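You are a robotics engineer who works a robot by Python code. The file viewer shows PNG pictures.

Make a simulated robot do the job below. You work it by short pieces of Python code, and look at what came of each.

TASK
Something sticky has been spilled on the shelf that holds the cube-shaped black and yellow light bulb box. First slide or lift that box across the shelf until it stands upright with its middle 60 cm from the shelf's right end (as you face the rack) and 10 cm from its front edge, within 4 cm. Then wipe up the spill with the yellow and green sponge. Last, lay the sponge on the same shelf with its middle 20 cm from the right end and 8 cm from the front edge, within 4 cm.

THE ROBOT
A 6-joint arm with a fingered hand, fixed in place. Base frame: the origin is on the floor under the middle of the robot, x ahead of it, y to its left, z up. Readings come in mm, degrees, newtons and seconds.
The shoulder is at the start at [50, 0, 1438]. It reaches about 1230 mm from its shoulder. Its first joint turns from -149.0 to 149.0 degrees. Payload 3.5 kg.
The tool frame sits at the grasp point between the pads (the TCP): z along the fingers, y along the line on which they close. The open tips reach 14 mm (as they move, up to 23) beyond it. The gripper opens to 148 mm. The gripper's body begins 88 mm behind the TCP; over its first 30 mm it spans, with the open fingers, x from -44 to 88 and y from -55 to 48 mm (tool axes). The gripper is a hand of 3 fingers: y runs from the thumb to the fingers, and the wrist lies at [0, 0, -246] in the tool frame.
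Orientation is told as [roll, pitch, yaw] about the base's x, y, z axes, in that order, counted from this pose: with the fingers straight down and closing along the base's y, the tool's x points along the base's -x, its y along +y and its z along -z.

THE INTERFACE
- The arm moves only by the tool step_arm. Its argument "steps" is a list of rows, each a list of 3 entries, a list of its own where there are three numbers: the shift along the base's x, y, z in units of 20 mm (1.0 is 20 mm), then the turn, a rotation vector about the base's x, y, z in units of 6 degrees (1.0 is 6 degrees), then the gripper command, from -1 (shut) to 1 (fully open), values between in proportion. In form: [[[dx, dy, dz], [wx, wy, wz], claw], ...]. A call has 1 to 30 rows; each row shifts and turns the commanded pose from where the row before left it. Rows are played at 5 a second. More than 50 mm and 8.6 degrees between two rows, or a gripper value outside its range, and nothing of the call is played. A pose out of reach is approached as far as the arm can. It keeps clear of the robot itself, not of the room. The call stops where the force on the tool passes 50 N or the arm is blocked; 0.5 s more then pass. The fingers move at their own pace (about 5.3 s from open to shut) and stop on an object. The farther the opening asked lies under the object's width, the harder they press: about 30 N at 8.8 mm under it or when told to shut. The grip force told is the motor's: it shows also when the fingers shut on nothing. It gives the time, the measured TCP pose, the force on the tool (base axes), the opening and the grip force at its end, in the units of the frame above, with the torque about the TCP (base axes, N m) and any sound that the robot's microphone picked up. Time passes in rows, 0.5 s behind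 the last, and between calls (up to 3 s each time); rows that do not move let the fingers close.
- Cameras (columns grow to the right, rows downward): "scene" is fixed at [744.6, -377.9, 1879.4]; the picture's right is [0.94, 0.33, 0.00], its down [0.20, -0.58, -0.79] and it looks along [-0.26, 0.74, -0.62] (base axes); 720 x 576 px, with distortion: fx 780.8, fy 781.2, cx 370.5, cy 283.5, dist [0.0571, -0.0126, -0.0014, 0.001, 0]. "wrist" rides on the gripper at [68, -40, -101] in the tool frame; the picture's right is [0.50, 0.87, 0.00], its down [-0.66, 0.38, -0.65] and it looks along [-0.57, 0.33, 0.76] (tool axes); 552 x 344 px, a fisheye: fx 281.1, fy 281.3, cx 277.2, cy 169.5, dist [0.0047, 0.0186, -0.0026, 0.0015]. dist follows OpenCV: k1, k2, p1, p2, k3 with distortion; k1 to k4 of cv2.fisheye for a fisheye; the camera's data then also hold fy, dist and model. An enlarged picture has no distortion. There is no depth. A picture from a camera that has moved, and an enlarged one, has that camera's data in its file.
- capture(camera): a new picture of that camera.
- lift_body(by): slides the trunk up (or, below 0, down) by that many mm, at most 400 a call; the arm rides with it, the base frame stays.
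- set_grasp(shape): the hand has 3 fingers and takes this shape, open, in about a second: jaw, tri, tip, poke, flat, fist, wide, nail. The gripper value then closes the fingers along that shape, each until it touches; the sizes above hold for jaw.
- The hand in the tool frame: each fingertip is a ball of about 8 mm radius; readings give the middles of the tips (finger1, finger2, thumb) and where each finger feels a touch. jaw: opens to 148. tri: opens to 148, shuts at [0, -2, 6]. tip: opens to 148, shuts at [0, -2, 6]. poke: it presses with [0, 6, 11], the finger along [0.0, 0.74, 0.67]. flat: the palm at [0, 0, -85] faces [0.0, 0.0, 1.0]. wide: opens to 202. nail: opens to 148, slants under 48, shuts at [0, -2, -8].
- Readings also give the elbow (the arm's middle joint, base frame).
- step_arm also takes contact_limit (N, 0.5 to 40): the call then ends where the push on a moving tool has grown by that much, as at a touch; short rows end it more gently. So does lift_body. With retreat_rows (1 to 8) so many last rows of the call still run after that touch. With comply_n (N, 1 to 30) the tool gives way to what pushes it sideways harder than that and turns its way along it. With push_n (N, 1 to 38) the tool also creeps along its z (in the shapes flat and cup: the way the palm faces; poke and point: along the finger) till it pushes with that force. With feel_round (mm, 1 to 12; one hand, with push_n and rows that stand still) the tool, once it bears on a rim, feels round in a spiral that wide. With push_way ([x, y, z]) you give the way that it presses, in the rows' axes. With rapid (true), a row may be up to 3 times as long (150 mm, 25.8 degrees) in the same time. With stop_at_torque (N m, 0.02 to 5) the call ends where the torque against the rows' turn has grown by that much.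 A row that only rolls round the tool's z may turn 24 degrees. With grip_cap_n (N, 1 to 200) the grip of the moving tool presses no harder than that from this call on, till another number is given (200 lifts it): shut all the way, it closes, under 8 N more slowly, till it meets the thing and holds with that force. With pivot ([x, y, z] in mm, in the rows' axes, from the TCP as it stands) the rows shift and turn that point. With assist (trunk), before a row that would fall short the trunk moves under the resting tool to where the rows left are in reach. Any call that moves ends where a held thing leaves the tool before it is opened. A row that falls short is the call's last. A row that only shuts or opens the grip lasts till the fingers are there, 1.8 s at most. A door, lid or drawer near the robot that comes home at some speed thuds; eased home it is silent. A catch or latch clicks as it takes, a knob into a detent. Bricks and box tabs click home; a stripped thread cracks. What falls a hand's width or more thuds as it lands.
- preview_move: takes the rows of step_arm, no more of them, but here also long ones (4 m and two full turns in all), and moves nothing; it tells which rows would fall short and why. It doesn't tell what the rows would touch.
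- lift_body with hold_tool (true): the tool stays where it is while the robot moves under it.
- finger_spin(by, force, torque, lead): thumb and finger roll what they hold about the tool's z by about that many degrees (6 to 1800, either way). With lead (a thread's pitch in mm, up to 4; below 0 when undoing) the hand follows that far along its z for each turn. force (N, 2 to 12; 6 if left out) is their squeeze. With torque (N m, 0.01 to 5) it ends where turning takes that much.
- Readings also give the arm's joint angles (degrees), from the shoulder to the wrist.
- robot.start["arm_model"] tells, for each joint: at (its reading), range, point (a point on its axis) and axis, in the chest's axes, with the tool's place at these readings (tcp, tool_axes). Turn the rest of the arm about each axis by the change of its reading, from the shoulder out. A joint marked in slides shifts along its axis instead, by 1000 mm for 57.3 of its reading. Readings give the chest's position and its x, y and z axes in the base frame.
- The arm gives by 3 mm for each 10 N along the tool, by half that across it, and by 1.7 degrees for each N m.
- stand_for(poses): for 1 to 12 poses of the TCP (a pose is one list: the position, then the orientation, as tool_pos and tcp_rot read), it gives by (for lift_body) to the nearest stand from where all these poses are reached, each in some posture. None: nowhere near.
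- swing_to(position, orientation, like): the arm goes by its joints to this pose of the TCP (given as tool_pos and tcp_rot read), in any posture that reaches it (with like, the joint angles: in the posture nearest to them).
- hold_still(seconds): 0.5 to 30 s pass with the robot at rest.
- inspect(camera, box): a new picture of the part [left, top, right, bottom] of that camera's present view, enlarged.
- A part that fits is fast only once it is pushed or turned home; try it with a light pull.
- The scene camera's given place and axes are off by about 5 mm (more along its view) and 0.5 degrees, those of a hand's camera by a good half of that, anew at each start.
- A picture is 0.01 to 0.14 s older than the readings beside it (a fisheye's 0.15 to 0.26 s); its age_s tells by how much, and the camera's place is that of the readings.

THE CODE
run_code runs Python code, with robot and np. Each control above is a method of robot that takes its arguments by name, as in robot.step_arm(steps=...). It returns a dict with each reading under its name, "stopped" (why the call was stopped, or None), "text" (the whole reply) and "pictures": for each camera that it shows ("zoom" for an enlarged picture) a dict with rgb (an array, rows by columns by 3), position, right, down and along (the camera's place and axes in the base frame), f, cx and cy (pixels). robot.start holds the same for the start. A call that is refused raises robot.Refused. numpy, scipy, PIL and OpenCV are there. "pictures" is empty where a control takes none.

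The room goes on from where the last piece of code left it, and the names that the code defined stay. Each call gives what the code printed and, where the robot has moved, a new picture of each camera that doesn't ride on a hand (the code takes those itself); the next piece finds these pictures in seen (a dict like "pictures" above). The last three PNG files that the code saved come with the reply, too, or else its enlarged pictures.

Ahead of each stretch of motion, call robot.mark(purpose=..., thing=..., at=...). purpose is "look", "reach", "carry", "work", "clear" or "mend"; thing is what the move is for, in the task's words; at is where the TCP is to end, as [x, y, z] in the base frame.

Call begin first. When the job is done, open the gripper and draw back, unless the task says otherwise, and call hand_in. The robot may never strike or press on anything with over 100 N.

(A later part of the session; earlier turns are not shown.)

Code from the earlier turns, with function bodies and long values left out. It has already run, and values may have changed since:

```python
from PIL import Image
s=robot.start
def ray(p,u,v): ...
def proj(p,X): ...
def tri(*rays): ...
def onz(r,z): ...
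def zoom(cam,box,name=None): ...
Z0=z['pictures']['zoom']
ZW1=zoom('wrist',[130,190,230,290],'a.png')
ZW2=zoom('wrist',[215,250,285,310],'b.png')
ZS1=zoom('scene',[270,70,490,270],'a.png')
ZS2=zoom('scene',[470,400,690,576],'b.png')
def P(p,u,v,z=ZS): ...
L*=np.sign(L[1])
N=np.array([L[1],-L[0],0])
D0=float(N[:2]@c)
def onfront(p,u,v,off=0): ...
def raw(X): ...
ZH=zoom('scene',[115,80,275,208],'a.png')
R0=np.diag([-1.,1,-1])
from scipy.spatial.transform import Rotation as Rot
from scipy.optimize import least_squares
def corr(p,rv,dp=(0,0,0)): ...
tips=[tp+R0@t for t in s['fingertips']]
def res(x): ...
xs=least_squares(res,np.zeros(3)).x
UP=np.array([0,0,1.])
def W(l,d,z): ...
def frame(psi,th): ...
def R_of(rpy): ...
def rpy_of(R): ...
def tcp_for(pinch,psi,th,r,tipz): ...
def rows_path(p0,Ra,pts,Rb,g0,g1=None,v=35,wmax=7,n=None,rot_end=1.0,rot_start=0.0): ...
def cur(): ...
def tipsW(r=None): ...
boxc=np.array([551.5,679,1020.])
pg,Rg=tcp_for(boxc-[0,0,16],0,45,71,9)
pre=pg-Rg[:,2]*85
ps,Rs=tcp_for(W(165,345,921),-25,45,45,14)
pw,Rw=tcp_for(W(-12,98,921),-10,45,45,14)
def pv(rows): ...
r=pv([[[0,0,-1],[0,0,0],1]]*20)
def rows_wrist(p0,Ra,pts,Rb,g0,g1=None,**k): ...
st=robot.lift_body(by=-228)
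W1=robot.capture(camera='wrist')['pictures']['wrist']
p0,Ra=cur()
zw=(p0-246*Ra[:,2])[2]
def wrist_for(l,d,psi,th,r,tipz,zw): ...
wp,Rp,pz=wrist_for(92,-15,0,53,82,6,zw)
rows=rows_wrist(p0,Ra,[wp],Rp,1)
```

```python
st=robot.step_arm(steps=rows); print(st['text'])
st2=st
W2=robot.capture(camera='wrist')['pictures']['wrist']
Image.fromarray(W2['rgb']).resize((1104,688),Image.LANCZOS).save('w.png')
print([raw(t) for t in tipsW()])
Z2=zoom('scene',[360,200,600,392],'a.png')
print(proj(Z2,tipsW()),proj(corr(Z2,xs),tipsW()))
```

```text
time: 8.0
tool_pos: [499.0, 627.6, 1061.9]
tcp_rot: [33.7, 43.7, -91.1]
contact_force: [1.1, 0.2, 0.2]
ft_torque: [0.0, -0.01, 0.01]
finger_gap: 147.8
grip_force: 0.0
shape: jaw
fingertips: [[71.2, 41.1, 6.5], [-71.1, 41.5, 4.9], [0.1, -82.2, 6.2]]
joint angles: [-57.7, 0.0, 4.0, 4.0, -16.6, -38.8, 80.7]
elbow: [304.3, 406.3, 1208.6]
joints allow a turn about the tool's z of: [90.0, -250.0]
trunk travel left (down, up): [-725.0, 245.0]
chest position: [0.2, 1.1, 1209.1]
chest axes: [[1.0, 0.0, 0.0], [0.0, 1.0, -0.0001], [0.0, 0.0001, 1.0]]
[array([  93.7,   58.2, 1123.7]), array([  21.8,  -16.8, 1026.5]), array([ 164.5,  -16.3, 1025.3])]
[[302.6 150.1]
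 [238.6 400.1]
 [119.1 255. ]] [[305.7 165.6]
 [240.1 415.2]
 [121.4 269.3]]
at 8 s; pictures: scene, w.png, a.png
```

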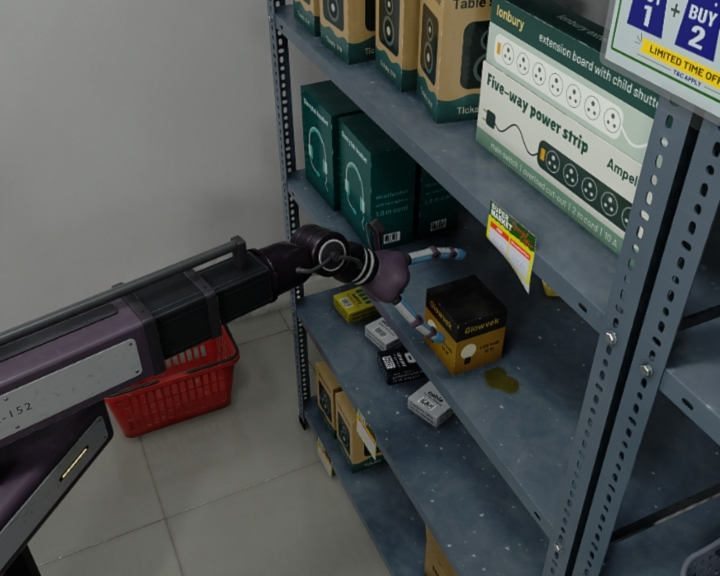

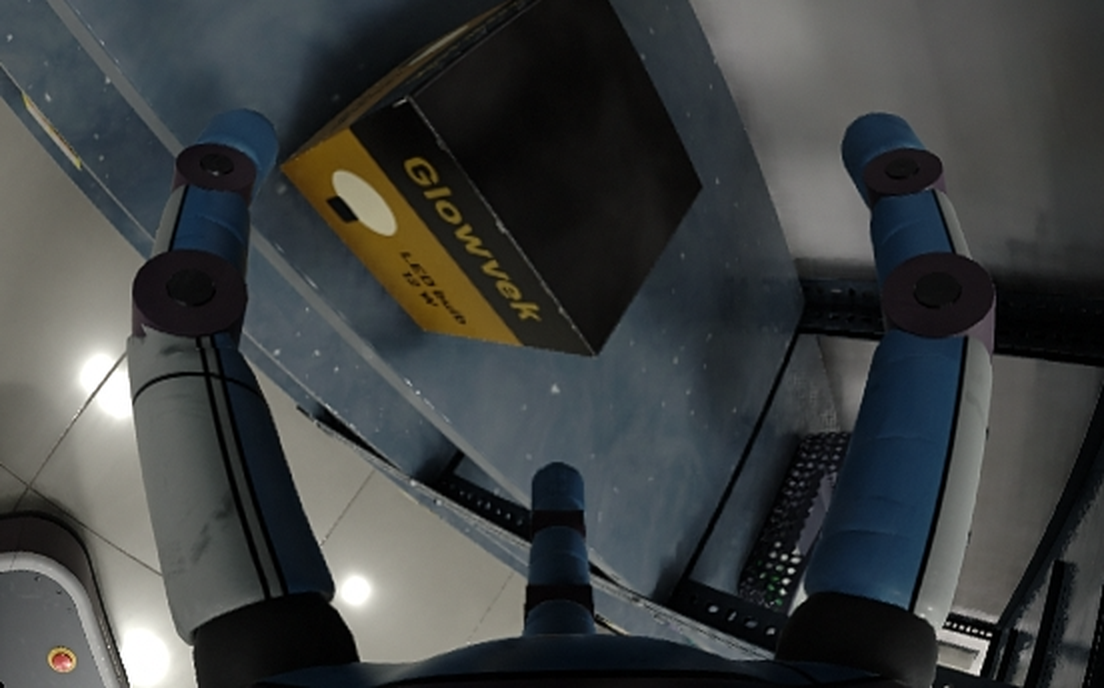

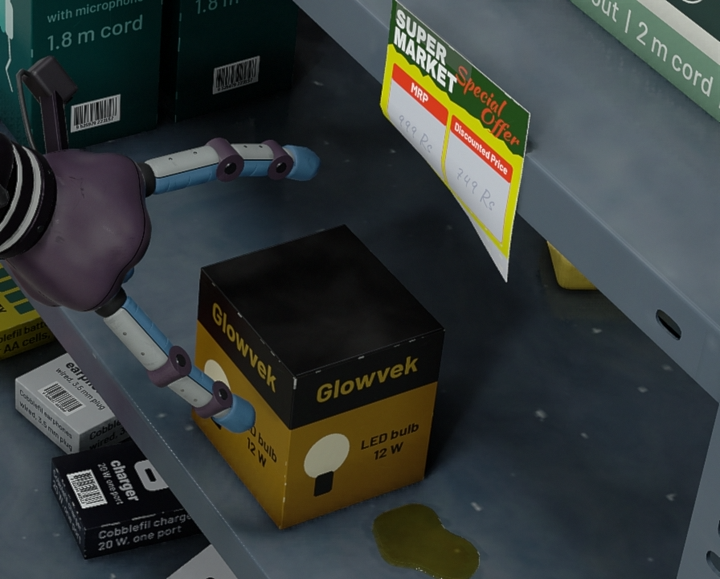

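```python
def wcorr(p,x,R): return corr(p,R@x[6:9],R@x[9:12])
def scorr(p,x): return corr(p,x[0:3],x[3:6])
def boxpts(b):
    l,d,yaw,w_,dp,h,z0=b;c,s_=np.cos(np.radians(yaw)),np.sin(np.radians(yaw));o={}
    for fb,a in(('F',-1),('B',1)):
        for lr,e in(('L',1),('R',-1)):
            for tb,k in(('T',1),('B',0)):
                o[fb+lr+tb]=W(l+e*w_/2*c+a*dp/2*s_,d+a*dp/2*c-e*w_/2*s_,z0+k*h)
    return o
h2=lambda u,v:((u-.5)/2,(v-.5)/2)
R2=R_of(st2['tcp_rot'])
obs_box=[(Z0,None,dict(FLT=(141,208),FRT=(235,316),FRB=(222,468),FLB=(133,357),BLT=(285,165),BRT=(385,268),BRB=(365,418)),1.5),
 (ZW1,R0,dict(FRB=(168,132),FLB=(372,95),FLT=(303,318),BLB=(457,212),BLT=(409,431)),2),
 (W2,R2,dict(FLT=h2(409,96),FLB=h2(279,167),FRB=h2(424,331),FRT=h2(595,357),BRT=h2(702,187)),1)]
t2=tipsW(st2)
obs_tip=[(ZH,None,tips[1],(596,408),4),(ZH,None,tips[2],(273,534),4),(Z2,None,t2[0],(302,164),3),(Z2,None,t2[1],(238,415),3),
 (W2,R2,t2[2],h2(242,143),2),(W2,R2,t2[0],h2(877,147),2),(W2,R2,t2[1],h2(558,486),2)]
def cam(p,R,x): return scorr(p,x) if R is None else wcorr(p,x,R)
def res(x):
    r=[x[0:3]/np.radians(.4),x[3:6]/5,x[6:9]/np.radians(.25),x[9:12]/2.5]
    B=boxpts(x[12:19])
    for p,R,o,sg in obs_box:
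        q=cam(p,R,x)
        for k,uv in o.items(): r.append((proj(q,B[k])[0]-uv)/sg)
    for p,R,X,uv,sg in obs_tip: r.append((proj(cam(p,R,x),X)[0]-uv)/sg)
    return np.concatenate(r)
sol=least_squares(res,np.r_[np.zeros(12),90,75,0,107,98,119,902],x_scale=np.r_[[.01]*3,[5]*3,[.01]*3,[5]*3,[1]*7]);X=sol.x
print(np.degrees(X[0:3])*100,X[3:6],np.degrees(X[6:9])*100,X[9:12]);print(X[12:],np.sqrt(np.diag(np.linalg.inv(sol.jac.T@sol.jac)))[12:]);print(sol.fun)
ZS=X[18]
def PS(p,u,v,z=None): return raw(onz(ray(scorr(p,X),u,v),ZS if z is None else z))
def PW(p,R,u,v,z=None): return raw(onz(ray(wcorr(p,X,R),u,v),ZS if z is None else z))
print('edge',PS(ZS2,272,419),PS(Z0,100,375),PS(ZS1,92,322),PW(ZW1,R0,350,56))
print('sponge',PS(Z0,500,229),PS(Z0,537,231),PW(ZW2,R0,205,181),PW(ZW2,R0,368,195))
for h in (25,30,35): print(h,[PW(ZW2,R0,*q,ZS+h) for q in [(197,241),(367,256),(332,381),(171,366)]])
print('back',PW(ZW2,R0,175,301),PW(W2,R2,*h2(770,190)))
print('right end',PW(W2,R2,*h2(795,335)),PW(W2,R2,*h2(740,460)),PW(W2,R2,*h2(690,560)))
```

```text
[27.3  0.2 18.7] [ 1.8 -1.3  2.7] [-9.3 -0.3 -5.4] [-1.4 -1.5 -1.4]
[ 92.4  77.5   0.1 108.6  98.8 117.9 905.3] [0.6 0.8 0.2 0.6 0.6 0.7 1.2]
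[ 0.7  0.   0.5  0.4 -0.3  0.5 -0.4 -0.  -0.2 -0.6 -0.6 -0.6  0.3 -0.5
  0.3  0.4 -0.4  0.4 -0.1 -0.2  0.2 -0.7  0.2 -0.1 -0.8  0.6  0.8  0.2
 -0.4 -0.1 -0.3 -0.8 -0.2  1.1 -0.1 -0.4 -0.8 -0.2  0.7  0.3 -0.2 -0.5
  0.6 -0.1  0.3  0.1 -0.5  0.2 -0.1  0.6  0.6 -0.1  0.4 -0.7 -0.3  0.5
 -0.1 -0.2  0.4  0.6]
edge [-292.     1.2  905.3] [140.6   1.9 905.3] [793.1   0.1 905.3] [149.5   0.8 905.3]
sponge [154.2 308.4 905.3] [142.  329.4 905.3] [151.7 310.9 905.3] [209.  337.2 905.3]
25 [array([152. , 308.8, 930.3]), array([210.1, 336.3, 930.3]), array([164.8, 434.7, 930.3]), array([105.5, 404.5, 930.3])]
30 [array([156. , 299.7, 935.3]), array([213.2, 326.8, 935.3]), array([168.6, 423.8, 935.3]), array([110.1, 394.1, 935.3])]
35 [array([159.9, 290.5, 940.3]), array([216.4, 317.3, 940.3]), array([172.3, 413. , 940.3]), array([114.7, 383.6, 940.3])]
back [105.7 400.3 905.3] [-159.8  404.8  905.3]
right end [-331.7  352.4  905.3] [-329.   176.4  905.3] [-328.3   58.8  905.3]
at 8 s; pictures: none, as the robot has not moved
```

```python
p0,Ra=cur(); zw=(p0-246*Ra[:,2])[2]
wp,Rp,pz=wrist_for(92,76,0,46,72,9,zw); print(zw,pz)
rows=rows_wrist(p0,Ra,[wp],Rp,1,v=18)
print(robot.preview_move(steps=rows)['text'])
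robot.mark(purpose='reach',thing='light bulb box',at=[float(a) for a in wp+246*Rp[:,2]])
st=robot.step_arm(steps=rows+[[[0,0,0],[0,0,0],0.58]]*3,grip_cap_n=15); print(st['text'])
print([raw(t) for t in tipsW()])
def snap(name='w.png'):
    p=robot.capture(camera='wrist')['pictures']['wrist']
    Image.fromarray(p['rgb']).resize((1104,688),Image.LANCZOS).save(name);return p
W3=snap();Z3=zoom('scene',[360,200,600,392],'a.png')
```

```text
1209.8629723122765 1006.8288550330408
every row is in reach
fingertips at the last pose, as now bent (base frame): [[610.0, 733.0, 1094.0], [599.0, 623.0, 1005.0], [499.0, 724.0, 1006.0]]
time: 11.8
tool_pos: [563.2, 692.3, 1039.9]
tcp_rot: [27.5, 38.7, -95.3]
contact_force: [1.1, 1.4, -0.1]
mean force: [-0.23, 0.12, 0.14]
ft_torque: [0.02, -0.03, 0.0]
finger_gap: 114.0
grip_force: 2.3
shape: jaw
fingertips: [[51.5, 30.2, 7.1], [-60.9, 34.9, 5.6], [0.1, -69.4, 5.4]]
touch: [-, [-57.9, 29.7, 5.3], [-2.8, -63.7, -16.7]]
joint angles: [-55.6, 0.0, 7.1, 7.1, -10.9, -44.8, 75.3]
elbow: [383.0, 484.8, 1207.8]
joints allow a turn about the tool's z of: [90.0, -240.0]
trunk travel left (down, up): [-725.0, 245.0]
chest position: [0.2, 1.1, 1209.1]
chest axes: [[1.0, 0.0, 0.0], [0.0, 1.0, -0.0002], [0.0, 0.0002, 1.0]]
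[array([  93.7,  141.2, 1078.1]), array([  33.4,   74.4, 1010.5]), array([ 154.2,   74.6, 1011.2])]
at 12 s; pictures: scene, w.png, a.png
```

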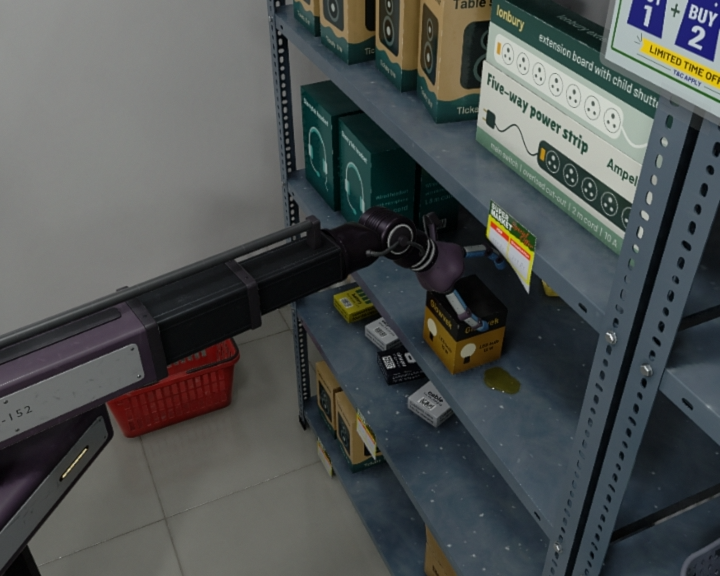

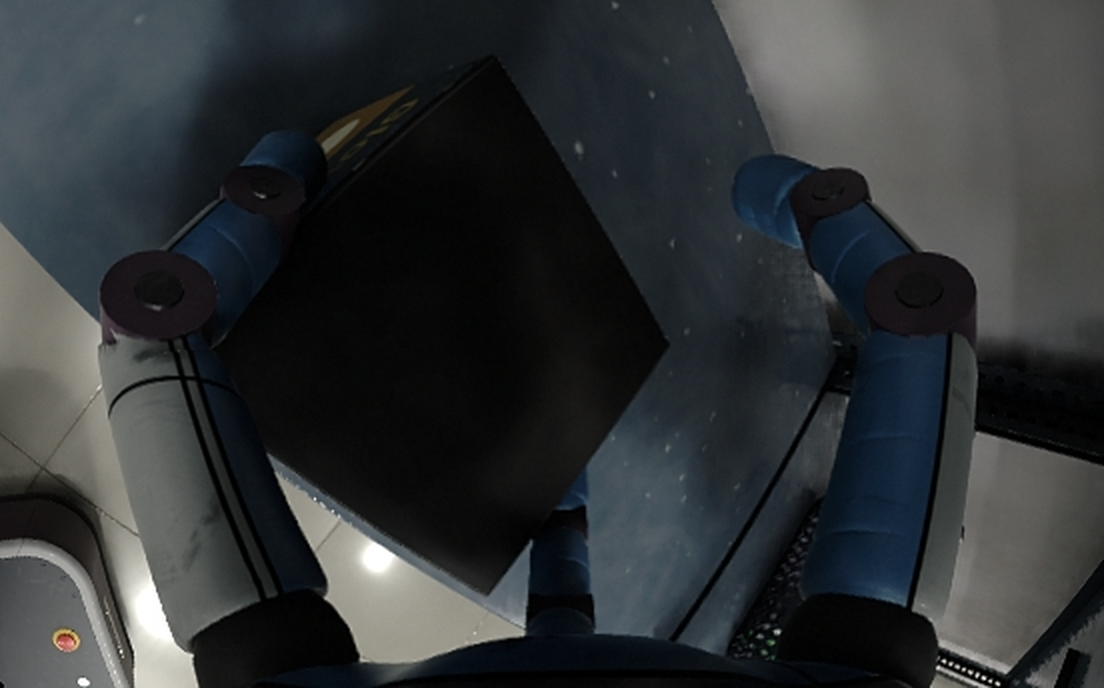

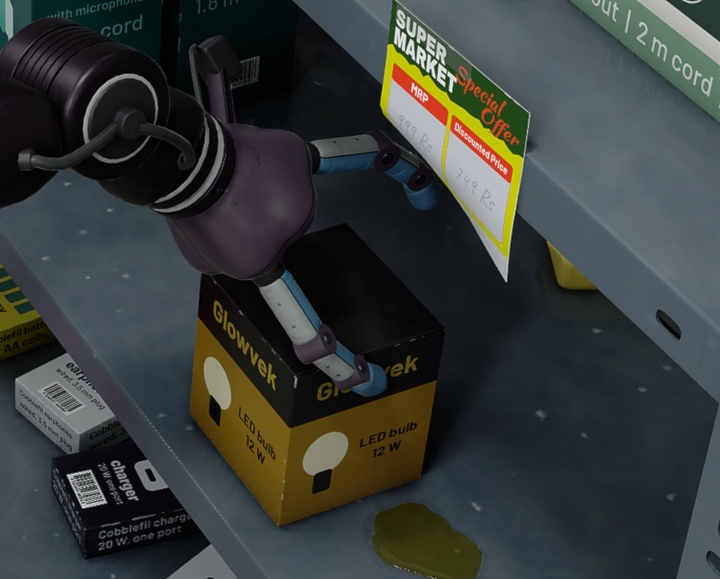

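```python
st=robot.step_arm(steps=[[[0,0,0],[0,0,0],0.35]]*2,grip_cap_n=15); print(st['text'])
print([raw(t) for t in tipsW()])
W3=snap();Z3=zoom('scene',[360,220,600,412],'a.png')
```

```text
time: 13.0
tool_pos: [563.2, 692.4, 1039.8]
tcp_rot: [27.3, 38.8, -95.4]
contact_force: [0.5, 0.4, 0.2]
mean force: [0.07, 0.29, 0.18]
ft_torque: [0.03, -0.03, -0.01]
finger_gap: 100.8
grip_force: 3.3
shape: jaw
fingertips: [[41.1, 23.1, 7.3], [-58.6, 37.8, 4.8], [-0.6, -66.7, 6.0]]
touch: [-, [-55.8, 32.8, 4.8], [-3.6, -61.1, -15.9]]
joint angles: [-55.6, 0.0, 7.1, 7.1, -10.9, -44.8, 75.3]
elbow: [383.0, 484.8, 1207.8]
joints allow a turn about the tool's z of: [90.0, -240.0]
trunk travel left (down, up): [-725.0, 245.0]
chest position: [0.2, 1.2, 1209.1]
chest axes: [[1.0, 0.0, 0.0], [0.0, 1.0, -0.0003], [0.0, 0.0003, 1.0]]
[array([  94.6,  132.7, 1068.8]), array([  32.2,   76.3, 1013.3]), array([ 151.7,   75.6, 1011.4])]
at 13 s; pictures: scene, w.png, a.png
```

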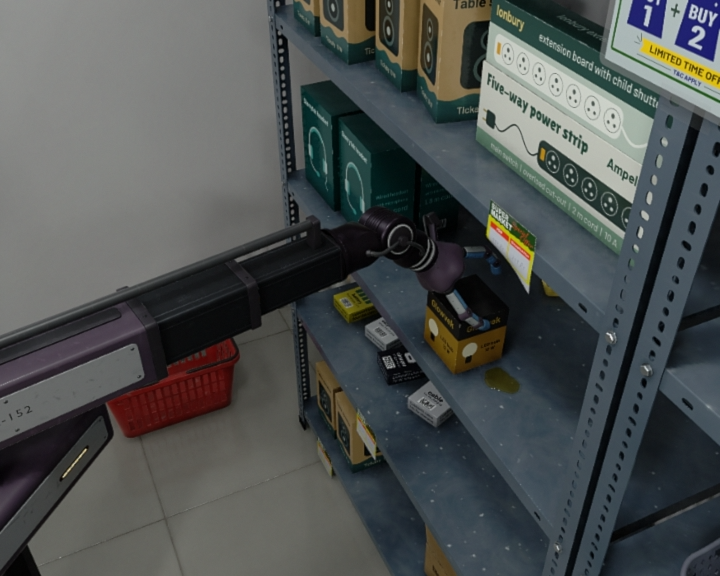

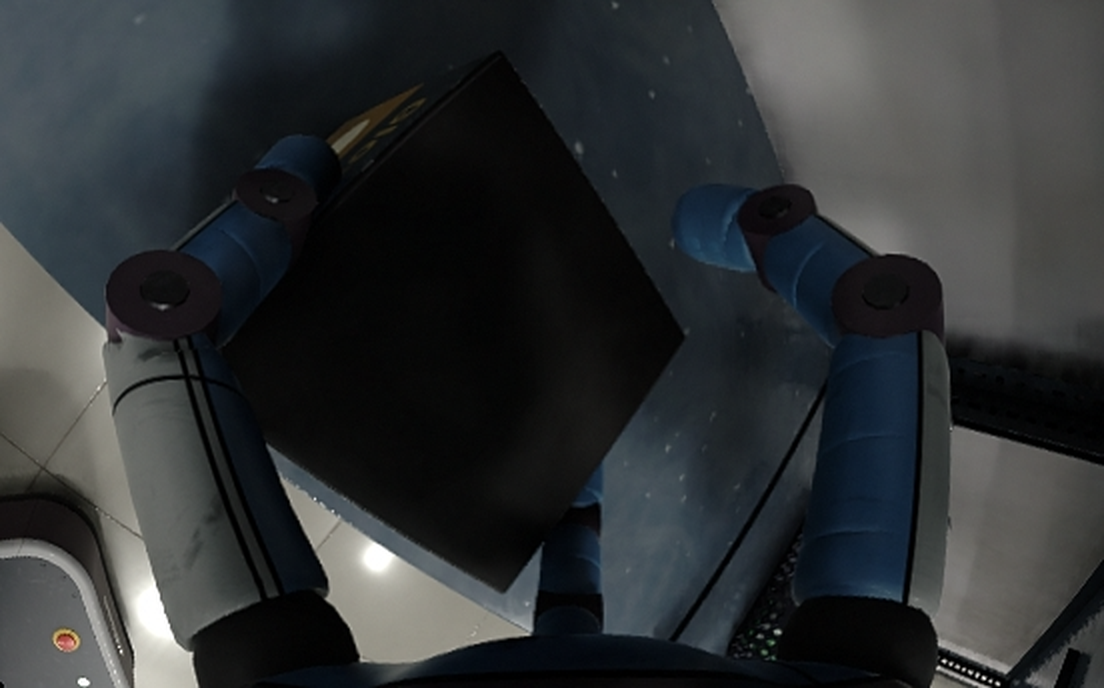

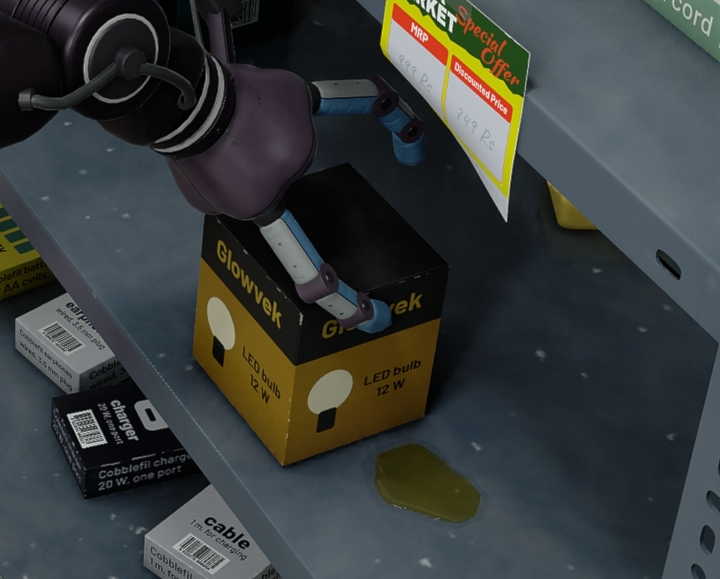

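```python
G=0.35
p0,Ra=cur(); zw=(p0-246*Ra[:,2])[2]
wt,Rt,_=wrist_for(269,99.5,0,46,72,9,zw)
robot.mark(purpose='carry',thing='light bulb box',at=[float(a) for a in wt+246*Rt[:,2]])
wp,Rp,pz=wrist_for(104,77,0,48.5,72,9,zw); print(zw,pz)
wc,_,_=wrist_for(92,76,0,48,72,9,zw)
rows=rows_wrist(p0,Ra,[wc,wp],Rp,G,n=4,rot_end=.7)
st=robot.step_arm(steps=rows+[[[0,0,0],[0,0,0],G]]*2); print(st['text'])
print([raw(t) for t in tipsW()])
W4=snap();Z4=zoom('scene',[360,220,600,412],'a.png')
```

```text
1210.163153842285 1014.2326355988679
time: 14.9
tool_pos: [558.3, 698.5, 1046.9]
tcp_rot: [29.8, 40.2, -94.4]
contact_force: [0.6, -0.5, -1.5]
mean force: [-0.08, -0.02, -1.57]
ft_torque: [0.02, -0.01, 0.01]
finger_gap: 99.5
grip_force: 10.1
shape: jaw
fingertips: [[33.3, 18.9, 6.4], [-55.0, 38.2, 5.8], [-0.5, -66.6, 5.7]]
touch: [-, [-52.4, 32.9, 5.6], [-2.5, -62.3, 4.9]]
joint angles: [-56.5, 0.0, 7.0, 7.0, -13.5, -43.0, 77.8]
elbow: [371.1, 486.0, 1207.8]
joints allow a turn about the tool's z of: [90.0, -250.0]
trunk travel left (down, up): [-725.0, 245.0]
chest position: [0.2, 1.2, 1209.1]
chest axes: [[1.0, 0.0, 0.0], [0.0, 1.0, -0.0003], [0.0, 0.0003, 1.0]]
[array([ 102.1,  125.8, 1071.3]), array([  41.3,   80.5, 1022.1]), array([ 159.3,   78. , 1017.5])]
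at 15 s; pictures: scene, w.png, a.png
```

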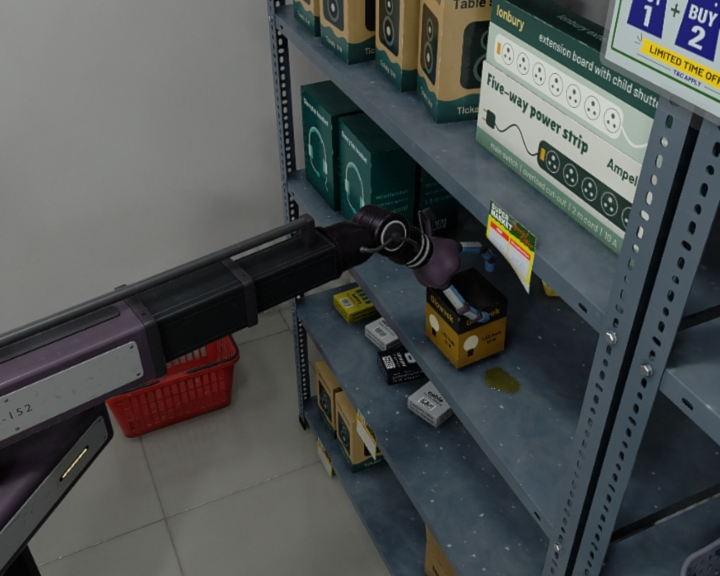

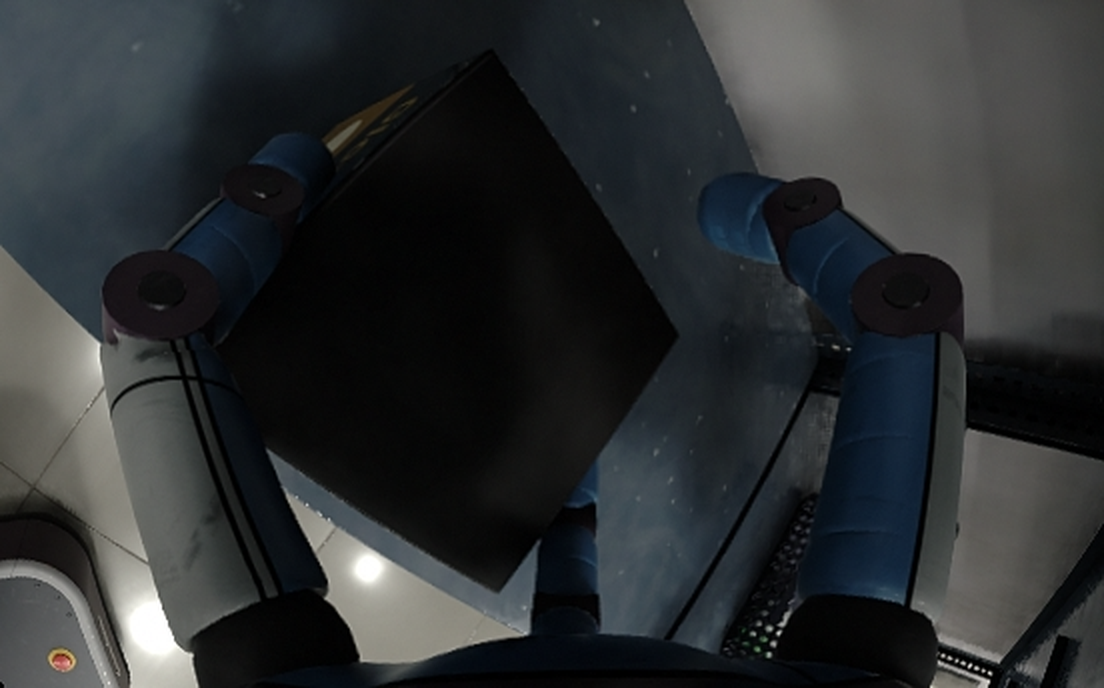

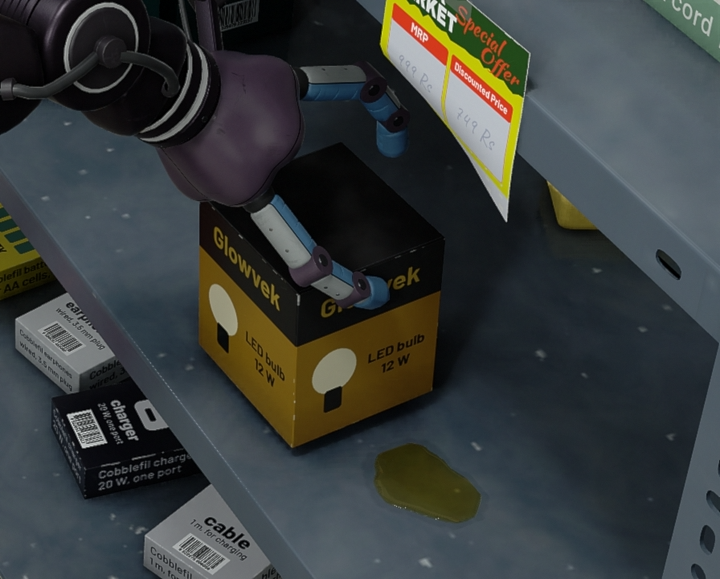

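```python
def rows_pinch(keys,r,tipz,zw,g,start=None):
    """keys: list of (l,d,psi,theta[,grip]) of the pinch point; wrist stays level"""
    p,R=start or cur();out=[]
    for k in keys:
        w_,Rn,_=wrist_for(*k[:4],r,tipz,zw);pn=w_+246*Rn[:,2]
        out.append([((pn-p)/20).tolist(),(Rot.from_matrix(Rn@R.T).as_rotvec(degrees=True)/6).tolist(),float(k[4] if len(k)>4 else g)]);p,R=pn,Rn
    return out
def ease(n):
    x=np.arange(1,n+1)/n;return x*x*(3-2*x)
keys=[(104+(269-104)*f,77+(98-77)*f,0,48.5+.7*np.sin(np.pi*f)) for f in ease(11)]
keys+=[(269,98,0,t) for t in (47.6,46.7,46.0,45.4)]
rows=rows_pinch(keys,72,9,zw,G)
print(robot.preview_move(steps=rows)['text'])
st=robot.step_arm(steps=rows+[[[0,0,0],[0,0,0],G]]*2); print(st['text'])
print([raw(t) for t in tipsW()])
W5=snap();st5=st;Z5=zoom('scene',[320,180,560,372],'a.png')
```

```text
every row is in reach
fingertips at the last pose, as now bent (base frame): [[478.0, 852.0, 1059.0], [487.0, 777.0, 1012.0], [401.0, 858.0, 1009.0]]
time: 18.9
tool_pos: [455.8, 831.1, 1038.4]
tcp_rot: [26.6, 38.2, -95.9]
contact_force: [0.5, -0.3, -0.8]
mean force: [0.09, -0.34, -0.93]
ft_torque: [-0.04, -0.08, 0.0]
finger_gap: 108.5
grip_force: 15.0
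shape: jaw
fingertips: [[46.4, 27.3, 7.3], [-58.9, 37.1, 5.2], [-0.5, -66.6, 5.7]]
touch: [-, [-56.8, 31.1, 4.8], [-3.4, -61.9, 5.5]]
joint angles: [-68.2, 0.0, 9.2, 9.2, -21.7, -49.1, 91.7]
elbow: [296.0, 615.9, 1209.2]
joints allow a turn about the tool's z of: [80.0, -260.0]
trunk travel left (down, up): [-725.0, 245.0]
chest position: [0.4, 0.1, 1210.8]
chest axes: [[1.0, 0.0, 0.0], [0.0, 1.0, -0.0002], [0.0, 0.0002, 1.0]]
[array([ 267.6,  159.4, 1071.6]), array([ 206.8,   97.3, 1011.4]), array([ 325.8,   96.7, 1010.7])]
at 19 s; pictures: scene, w.png, a.png
```

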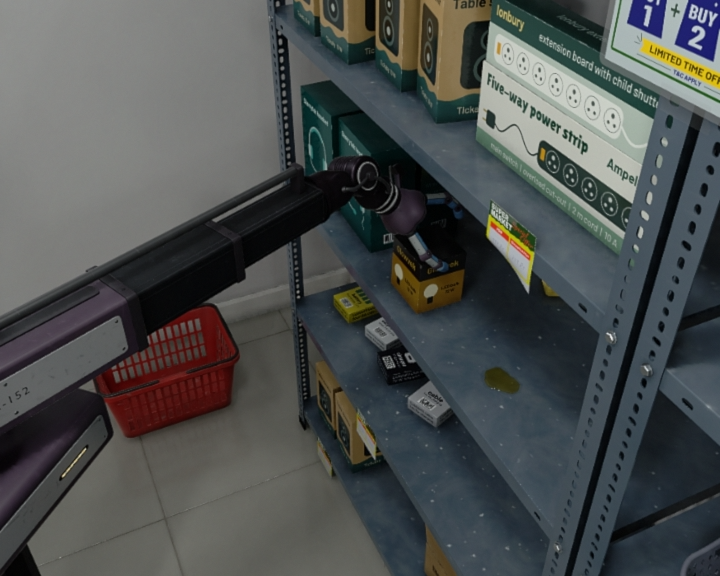

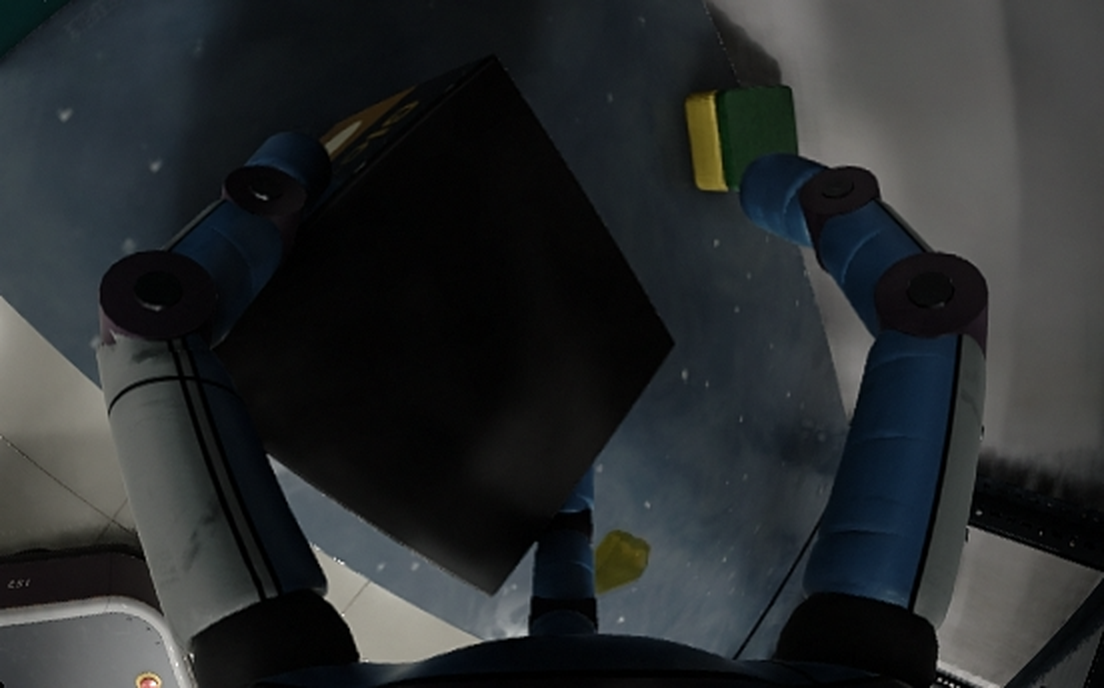

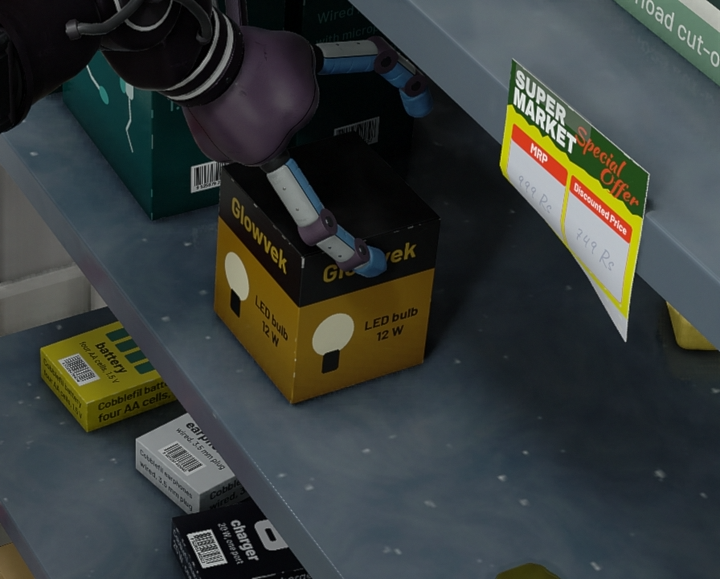

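```python
robot.mark(purpose='clear',thing='light bulb box',at=st['tool_pos'])
st=robot.step_arm(steps=[[[0,0,0],[0,0,0],1.0]]*2); print(st['text'])
st6=st;R6=R_of(st['tcp_rot'])
W6=snap();Z6=zoom('scene',[320,180,560,372],'a.png');ZW6=zoom('wrist',[330,30,410,110],'b.png')
```

```text
time: 20.7
tool_pos: [456.2, 829.8, 1037.0]
tcp_rot: [26.6, 38.5, -95.9]
contact_force: [1.3, -0.6, 0.3]
mean force: [0.1, -0.13, -0.18]
ft_torque: [-0.02, 0.01, 0.0]
finger_gap: 147.1
grip_force: 0.1
shape: jaw
fingertips: [[71.0, 40.6, 6.1], [-71.4, 41.6, 5.6], [0.6, -82.1, 6.1]]
joint angles: [-68.2, 0.0, 9.2, 9.2, -21.6, -48.9, 91.7]
elbow: [295.6, 613.6, 1211.3]
joints allow a turn about the tool's z of: [80.0, -260.0]
trunk travel left (down, up): [-725.0, 245.0]
chest position: [0.8, -0.5, 1209.0]
chest axes: [[1.0, -0.0001, 0.0], [0.0001, 1.0, -0.0002], [0.0, 0.0002, 1.0]]
at 21 s; pictures: scene, w.png, a.png, b.png
```

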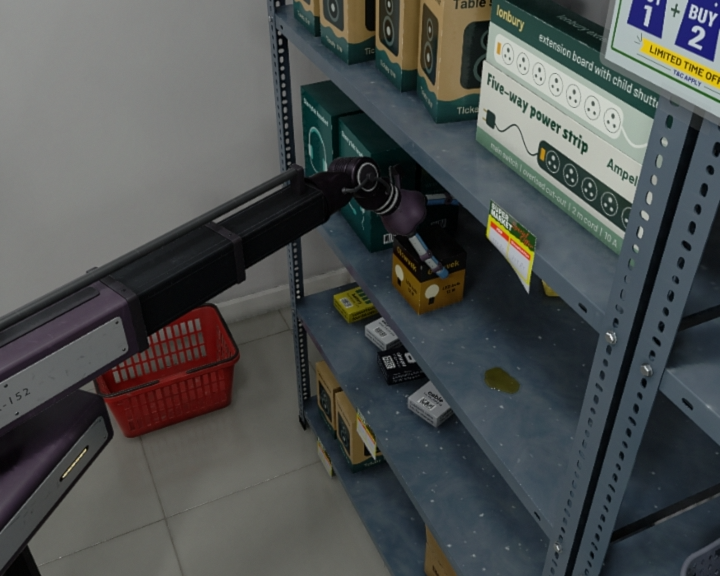

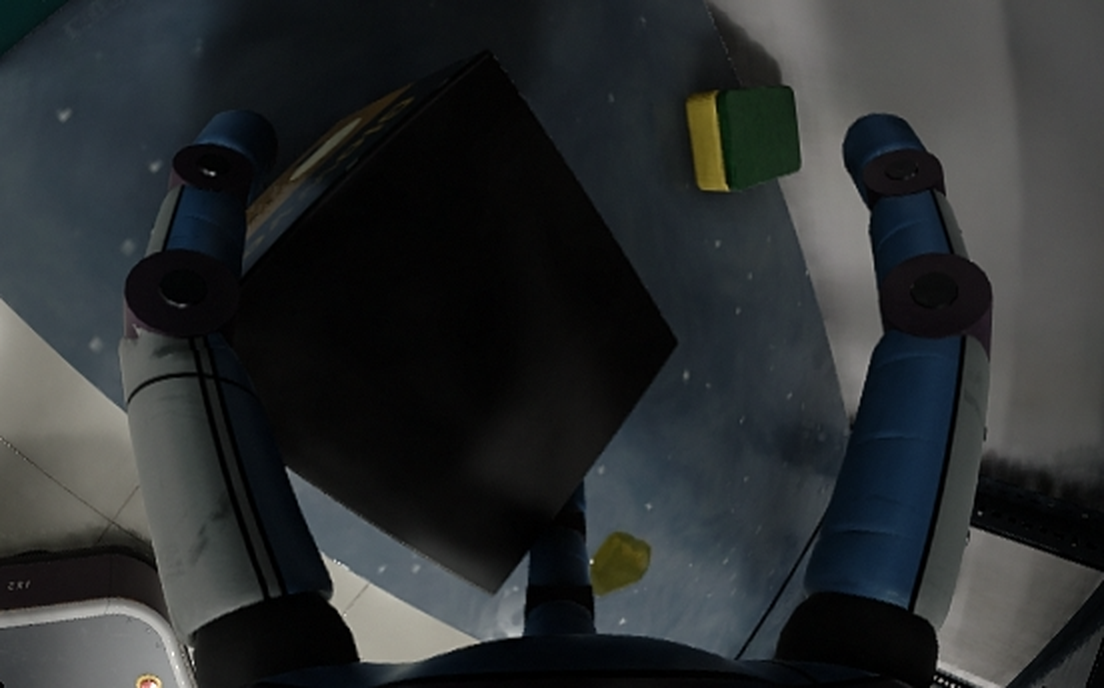

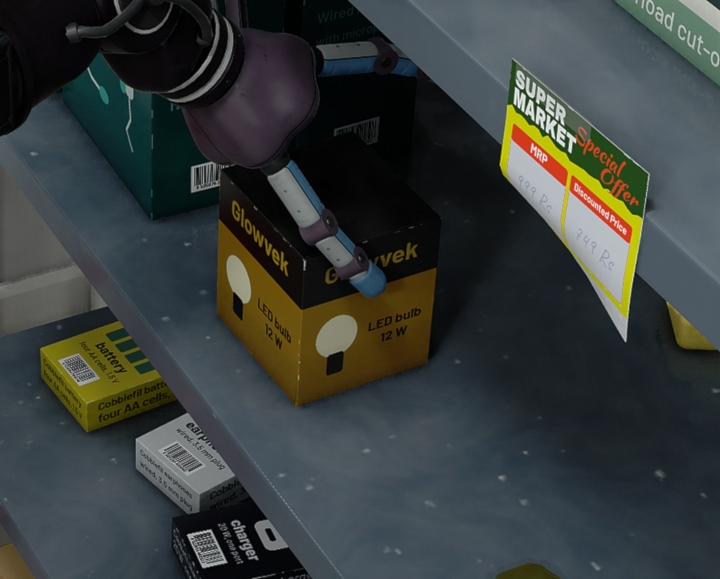

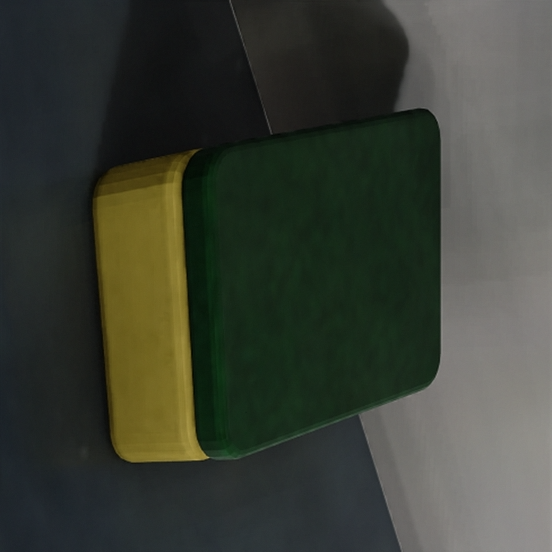

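```python
b=[PS(Z6,217,308),PS(Z6,298,406),PS(Z6,428,362)];print(b,(b[0]+b[2])/2)
from scipy.spatial import ConvexHull
def spts(b,rad=7,e=2.5):
    l,d,yaw,w_,dp,h,z0=b;c,s_=np.cos(np.radians(yaw)),np.sin(np.radians(yaw));o=[]
    for z,ins in((0,e),(e,0),(h-e,0),(h,e)):
        for sx in(-1,1):
            for sy in(-1,1):
                for a in np.linspace(0,np.pi/2,5):
                    x=sx*(w_/2-rad+(rad-ins)*np.cos(a));y=sy*(dp/2-rad+(rad-ins)*np.sin(a))
                    o.append(W(l+x*c+y*s_,d+y*c-x*s_,z0+z))
    return np.array(o)
sil=[(wcorr(ZW6,X,R6),[(93,200),(101,320),(110,440),(125,461),(200,460),(238,458),(330,424),(420,391),(440,360),(441,240),(440,130),(420,109),(320,126),(200,149),(110,168)]),
 (wcorr(ZW2,X,R0),[(215,182),(290,187),(358,194),(369,215),(365,270),(350,322),(333,372),(320,379),(250,373),(180,365),(173,352),(180,295),(200,200)])]
def rs(b):
    o=[]
    for p,pts in sil:
        eq=ConvexHull(proj(p,spts([*b,ZS]))).equations
        o.append((np.array(pts)@eq[:,:2].T+eq[:,2]).max(1))
    return np.concatenate(o)
so=least_squares(rs,[160,365,-25,65,100,30]);print(so.x,so.fun)
SP=so.x
print(PW(ZW6,R6,231,0),PW(ZW6,R6,400,550))
for th in (35,40,45,50,55):
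  for back in (0,10,20,30):
    h=np.array([np.sin(np.radians(SP[2])),np.cos(np.radians(SP[2]))])
    q=SP[:2]-back*h
    w_,R_,pz=wrist_for(*q,SP[2],th,45,7,1100);print(th,back,round(np.hypot(w_[0]-50,w_[1])),round(1100-pz+ZS+15),raw(w_)[:2])
```

```text
[array([325.1,  51. , 905.3]), array([210.6,  52. , 905.3]), array([213.7, 150.8, 905.3])] [269.4 100.9 905.3]
[161.8 364.2 -26.6  64.9  99.6  30. ] [ 0.8  1.7  2.4 -1.4 -2.4  0.3 -0.2 -0.4 -2.4 -1.5 -1.4  1.3  1.5 -0.3
  1.1 -1.9 -2.5 -2.4 -3.2 -3.7 -0.5  2.2  2.6  2.5  3.3  1.7  1.4  2.7]
[215.  400.6 905.3] [ 51.2 399.1 905.3]
35 0 1040 1140 [218.5 250.9]
35 10 1032 1140 [223. 242.]
35 20 1025 1140 [227.5 233.1]
35 30 1017 1140 [231.9 224.1]
40 0 1026 1129 [226.9 234.2]
40 10 1018 1129 [231.4 225.3]
40 20 1011 1129 [235.8 216.3]
40 30 1003 1129 [240.3 207.4]
45 0 1012 1115 [234.8 218.5]
45 10 1005 1115 [239.2 209.5]
45 20 998 1115 [243.7 200.6]
45 30 990 1115 [248.2 191.7]
50 0 1000 1100 [242.1 203.9]
50 10 993 1100 [246.6 194.9]
50 20 986 1100 [251. 186.]
50 30 978 1100 [255.5 177. ]
55 0 989 1084 [248.8 190.4]
55 10 982 1084 [253.3 181.5]
55 20 975 1084 [257.7 172.6]
55 30 968 1084 [262.2 163.6]
at 21 s; pictures: none, as the robot has not moved
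```

```python
h=np.array([np.sin(np.radians(SP[2])),np.cos(np.radians(SP[2]))]); q=SP[:2]-10*h
ps,Rs=tcp_for(W(*q,ZS+15),SP[2],52,45,7)
robot.mark(purpose='reach',thing='sponge',at=[float(a) for a in ps])
p0,Ra=cur(); w0=p0-246*Ra[:,2]; print(raw(w0))
Rb=frame(0,69)[0]
rows=rows_wrist(p0,Ra,[w0+N*6-UP*10,w0+N*15-UP*35],Rb,1,n=7)
st=robot.step_arm(steps=rows); print(st['text'],st['stopped'])
p0,Ra=cur(); print(raw(p0-246*Ra[:,2]),[raw(t) for t in tipsW()])
W7=snap()
```

```text
[ 265.6  -60.  1209.1]
time: 21.4
tool_pos: [457.7, 834.3, 1040.1]
tcp_rot: [27.5, 39.3, -95.2]
contact_force: [-0.1, -0.4, -0.6]
ft_torque: [0.02, 0.01, 0.0]
finger_gap: 147.1
grip_force: 0.0
shape: jaw
fingertips: [[71.0, 40.6, 6.1], [-71.4, 41.6, 5.6], [0.6, -82.1, 6.1]]
joint angles: [-68.1, 0.0, 9.2, 9.2, -22.4, -47.9, 92.1]
elbow: [295.4, 615.4, 1209.7]
out of reach, approached as far as the arm can: row 2 (row 2: the arm can't take that pose from this posture; short by 16.0 mm and 4.0 degrees)
joints allow a turn about the tool's z of: [80.0, -260.0]
trunk travel left (down, up): [-725.0, 245.0]
chest position: [0.7, -0.5, 1208.5]
chest axes: [[1.0, 0.0, 0.0001], [0.0, 1.0, -0.0002], [-0.0001, 0.0002, 1.0]] None
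[ 267.4  -58.9 1209. ] [array([ 269.3,  180.6, 1095.4]), array([ 197.6,   96.1, 1005.9]), array([ 340.7,   96.4, 1007. ])]
at 21 s; pictures: scene, w.png
```

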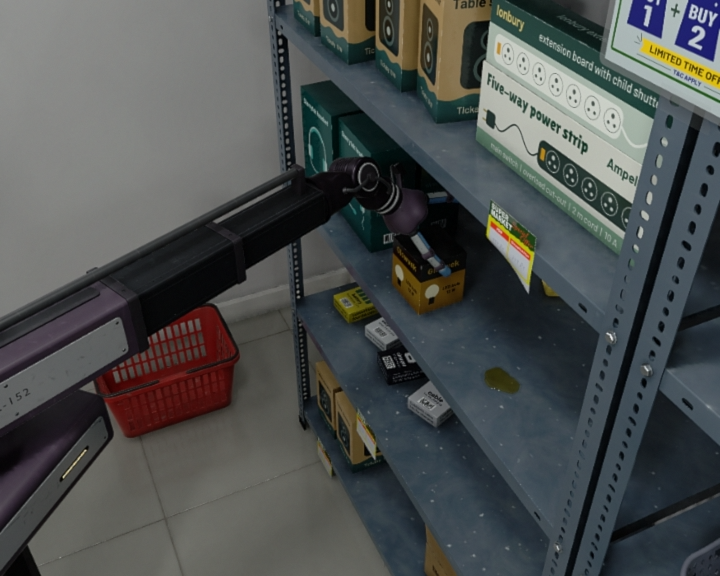

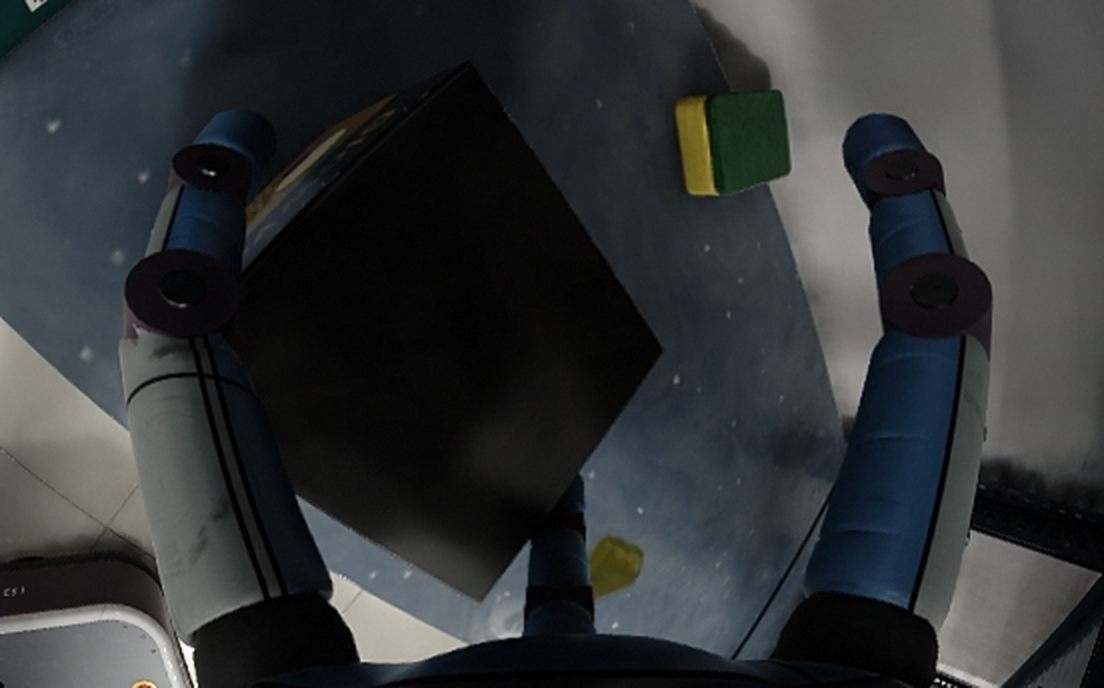

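```python
def go(rows,**k):
    global st
    t=robot.preview_move(steps=rows)['text']
    if 'every row' not in t: print(t); raise RuntimeError('not in reach')
    st=robot.step_arm(steps=rows,**k)
    if st['stopped'] or 'out of reach' in st['text']: print(st['text']); raise RuntimeError('stopped')
def wr():
    p,R=cur();return p-246*R[:,2]
p0,Ra=cur(); w0=wr()
go(rows_wrist(p0,Ra,[w0+N*10],frame(0,70)[0],1,n=6))
st=robot.lift_body(by=-50); print(raw(wr()),[raw(t) for t in tipsW()],st['contact_force'])
p0,Ra=cur(); w0=wr(); zw=w0[2]
wp,Rp,pz=wrist_for(*q,SP[2],52,45,7,zw); print(raw(wp),pz)
GO=2*(57-8)/74-1
rows=rows_wrist(p0,Ra,[wp],Rp,1,GO,n=12,rot_start=.2)
go(rows); print(st['text']); print(raw(wr()),[raw(t) for t in tipsW()])
st8=st;R8=R_of(st['tcp_rot']);W8=snap()
```

```text
[ 266.1  -44.9 1160.8] [array([ 266.5,  220. , 1150.2]), array([ 193.9,  177. , 1035.5]), array([ 337. ,  177.6, 1035.1])] [0.7, 0.1, -0.6]
[ 249.3  189.4 1160.8] 987.3008547435144
time: 27.7
tool_pos: [705.3, 929.4, 1008.4]
tcp_rot: [32.8, 43.0, -118.6]
contact_force: [-0.3, -0.2, 0.0]
ft_torque: [0.0, 0.02, 0.0]
finger_gap: 95.2
grip_force: 0.0
shape: jaw
fingertips: [[46.9, 26.6, 5.7], [-46.8, 26.8, 6.3], [0.7, -56.2, 6.5]]
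joint angles: [-61.6, 0.0, 15.7, 15.7, -41.5, -55.1, 117.0]
elbow: [476.3, 779.9, 1159.3]
joints allow a turn about the tool's z of: [50.0, -290.0]
trunk travel left (down, up): [-675.0, 295.0]
chest position: [-0.4, 0.3, 1159.4]
chest axes: [[1.0, 0.0, 0.0], [0.0, 1.0, -0.0002], [0.0, 0.0002, 1.0]]
[ 249.6  189.5 1159.6] [array([ 145.6,  396.5, 1047.4]), array([125.7, 331.2, 983.2]), array([211.1, 374.2, 982.6])]
at 28 s; pictures: scene, w.png
```

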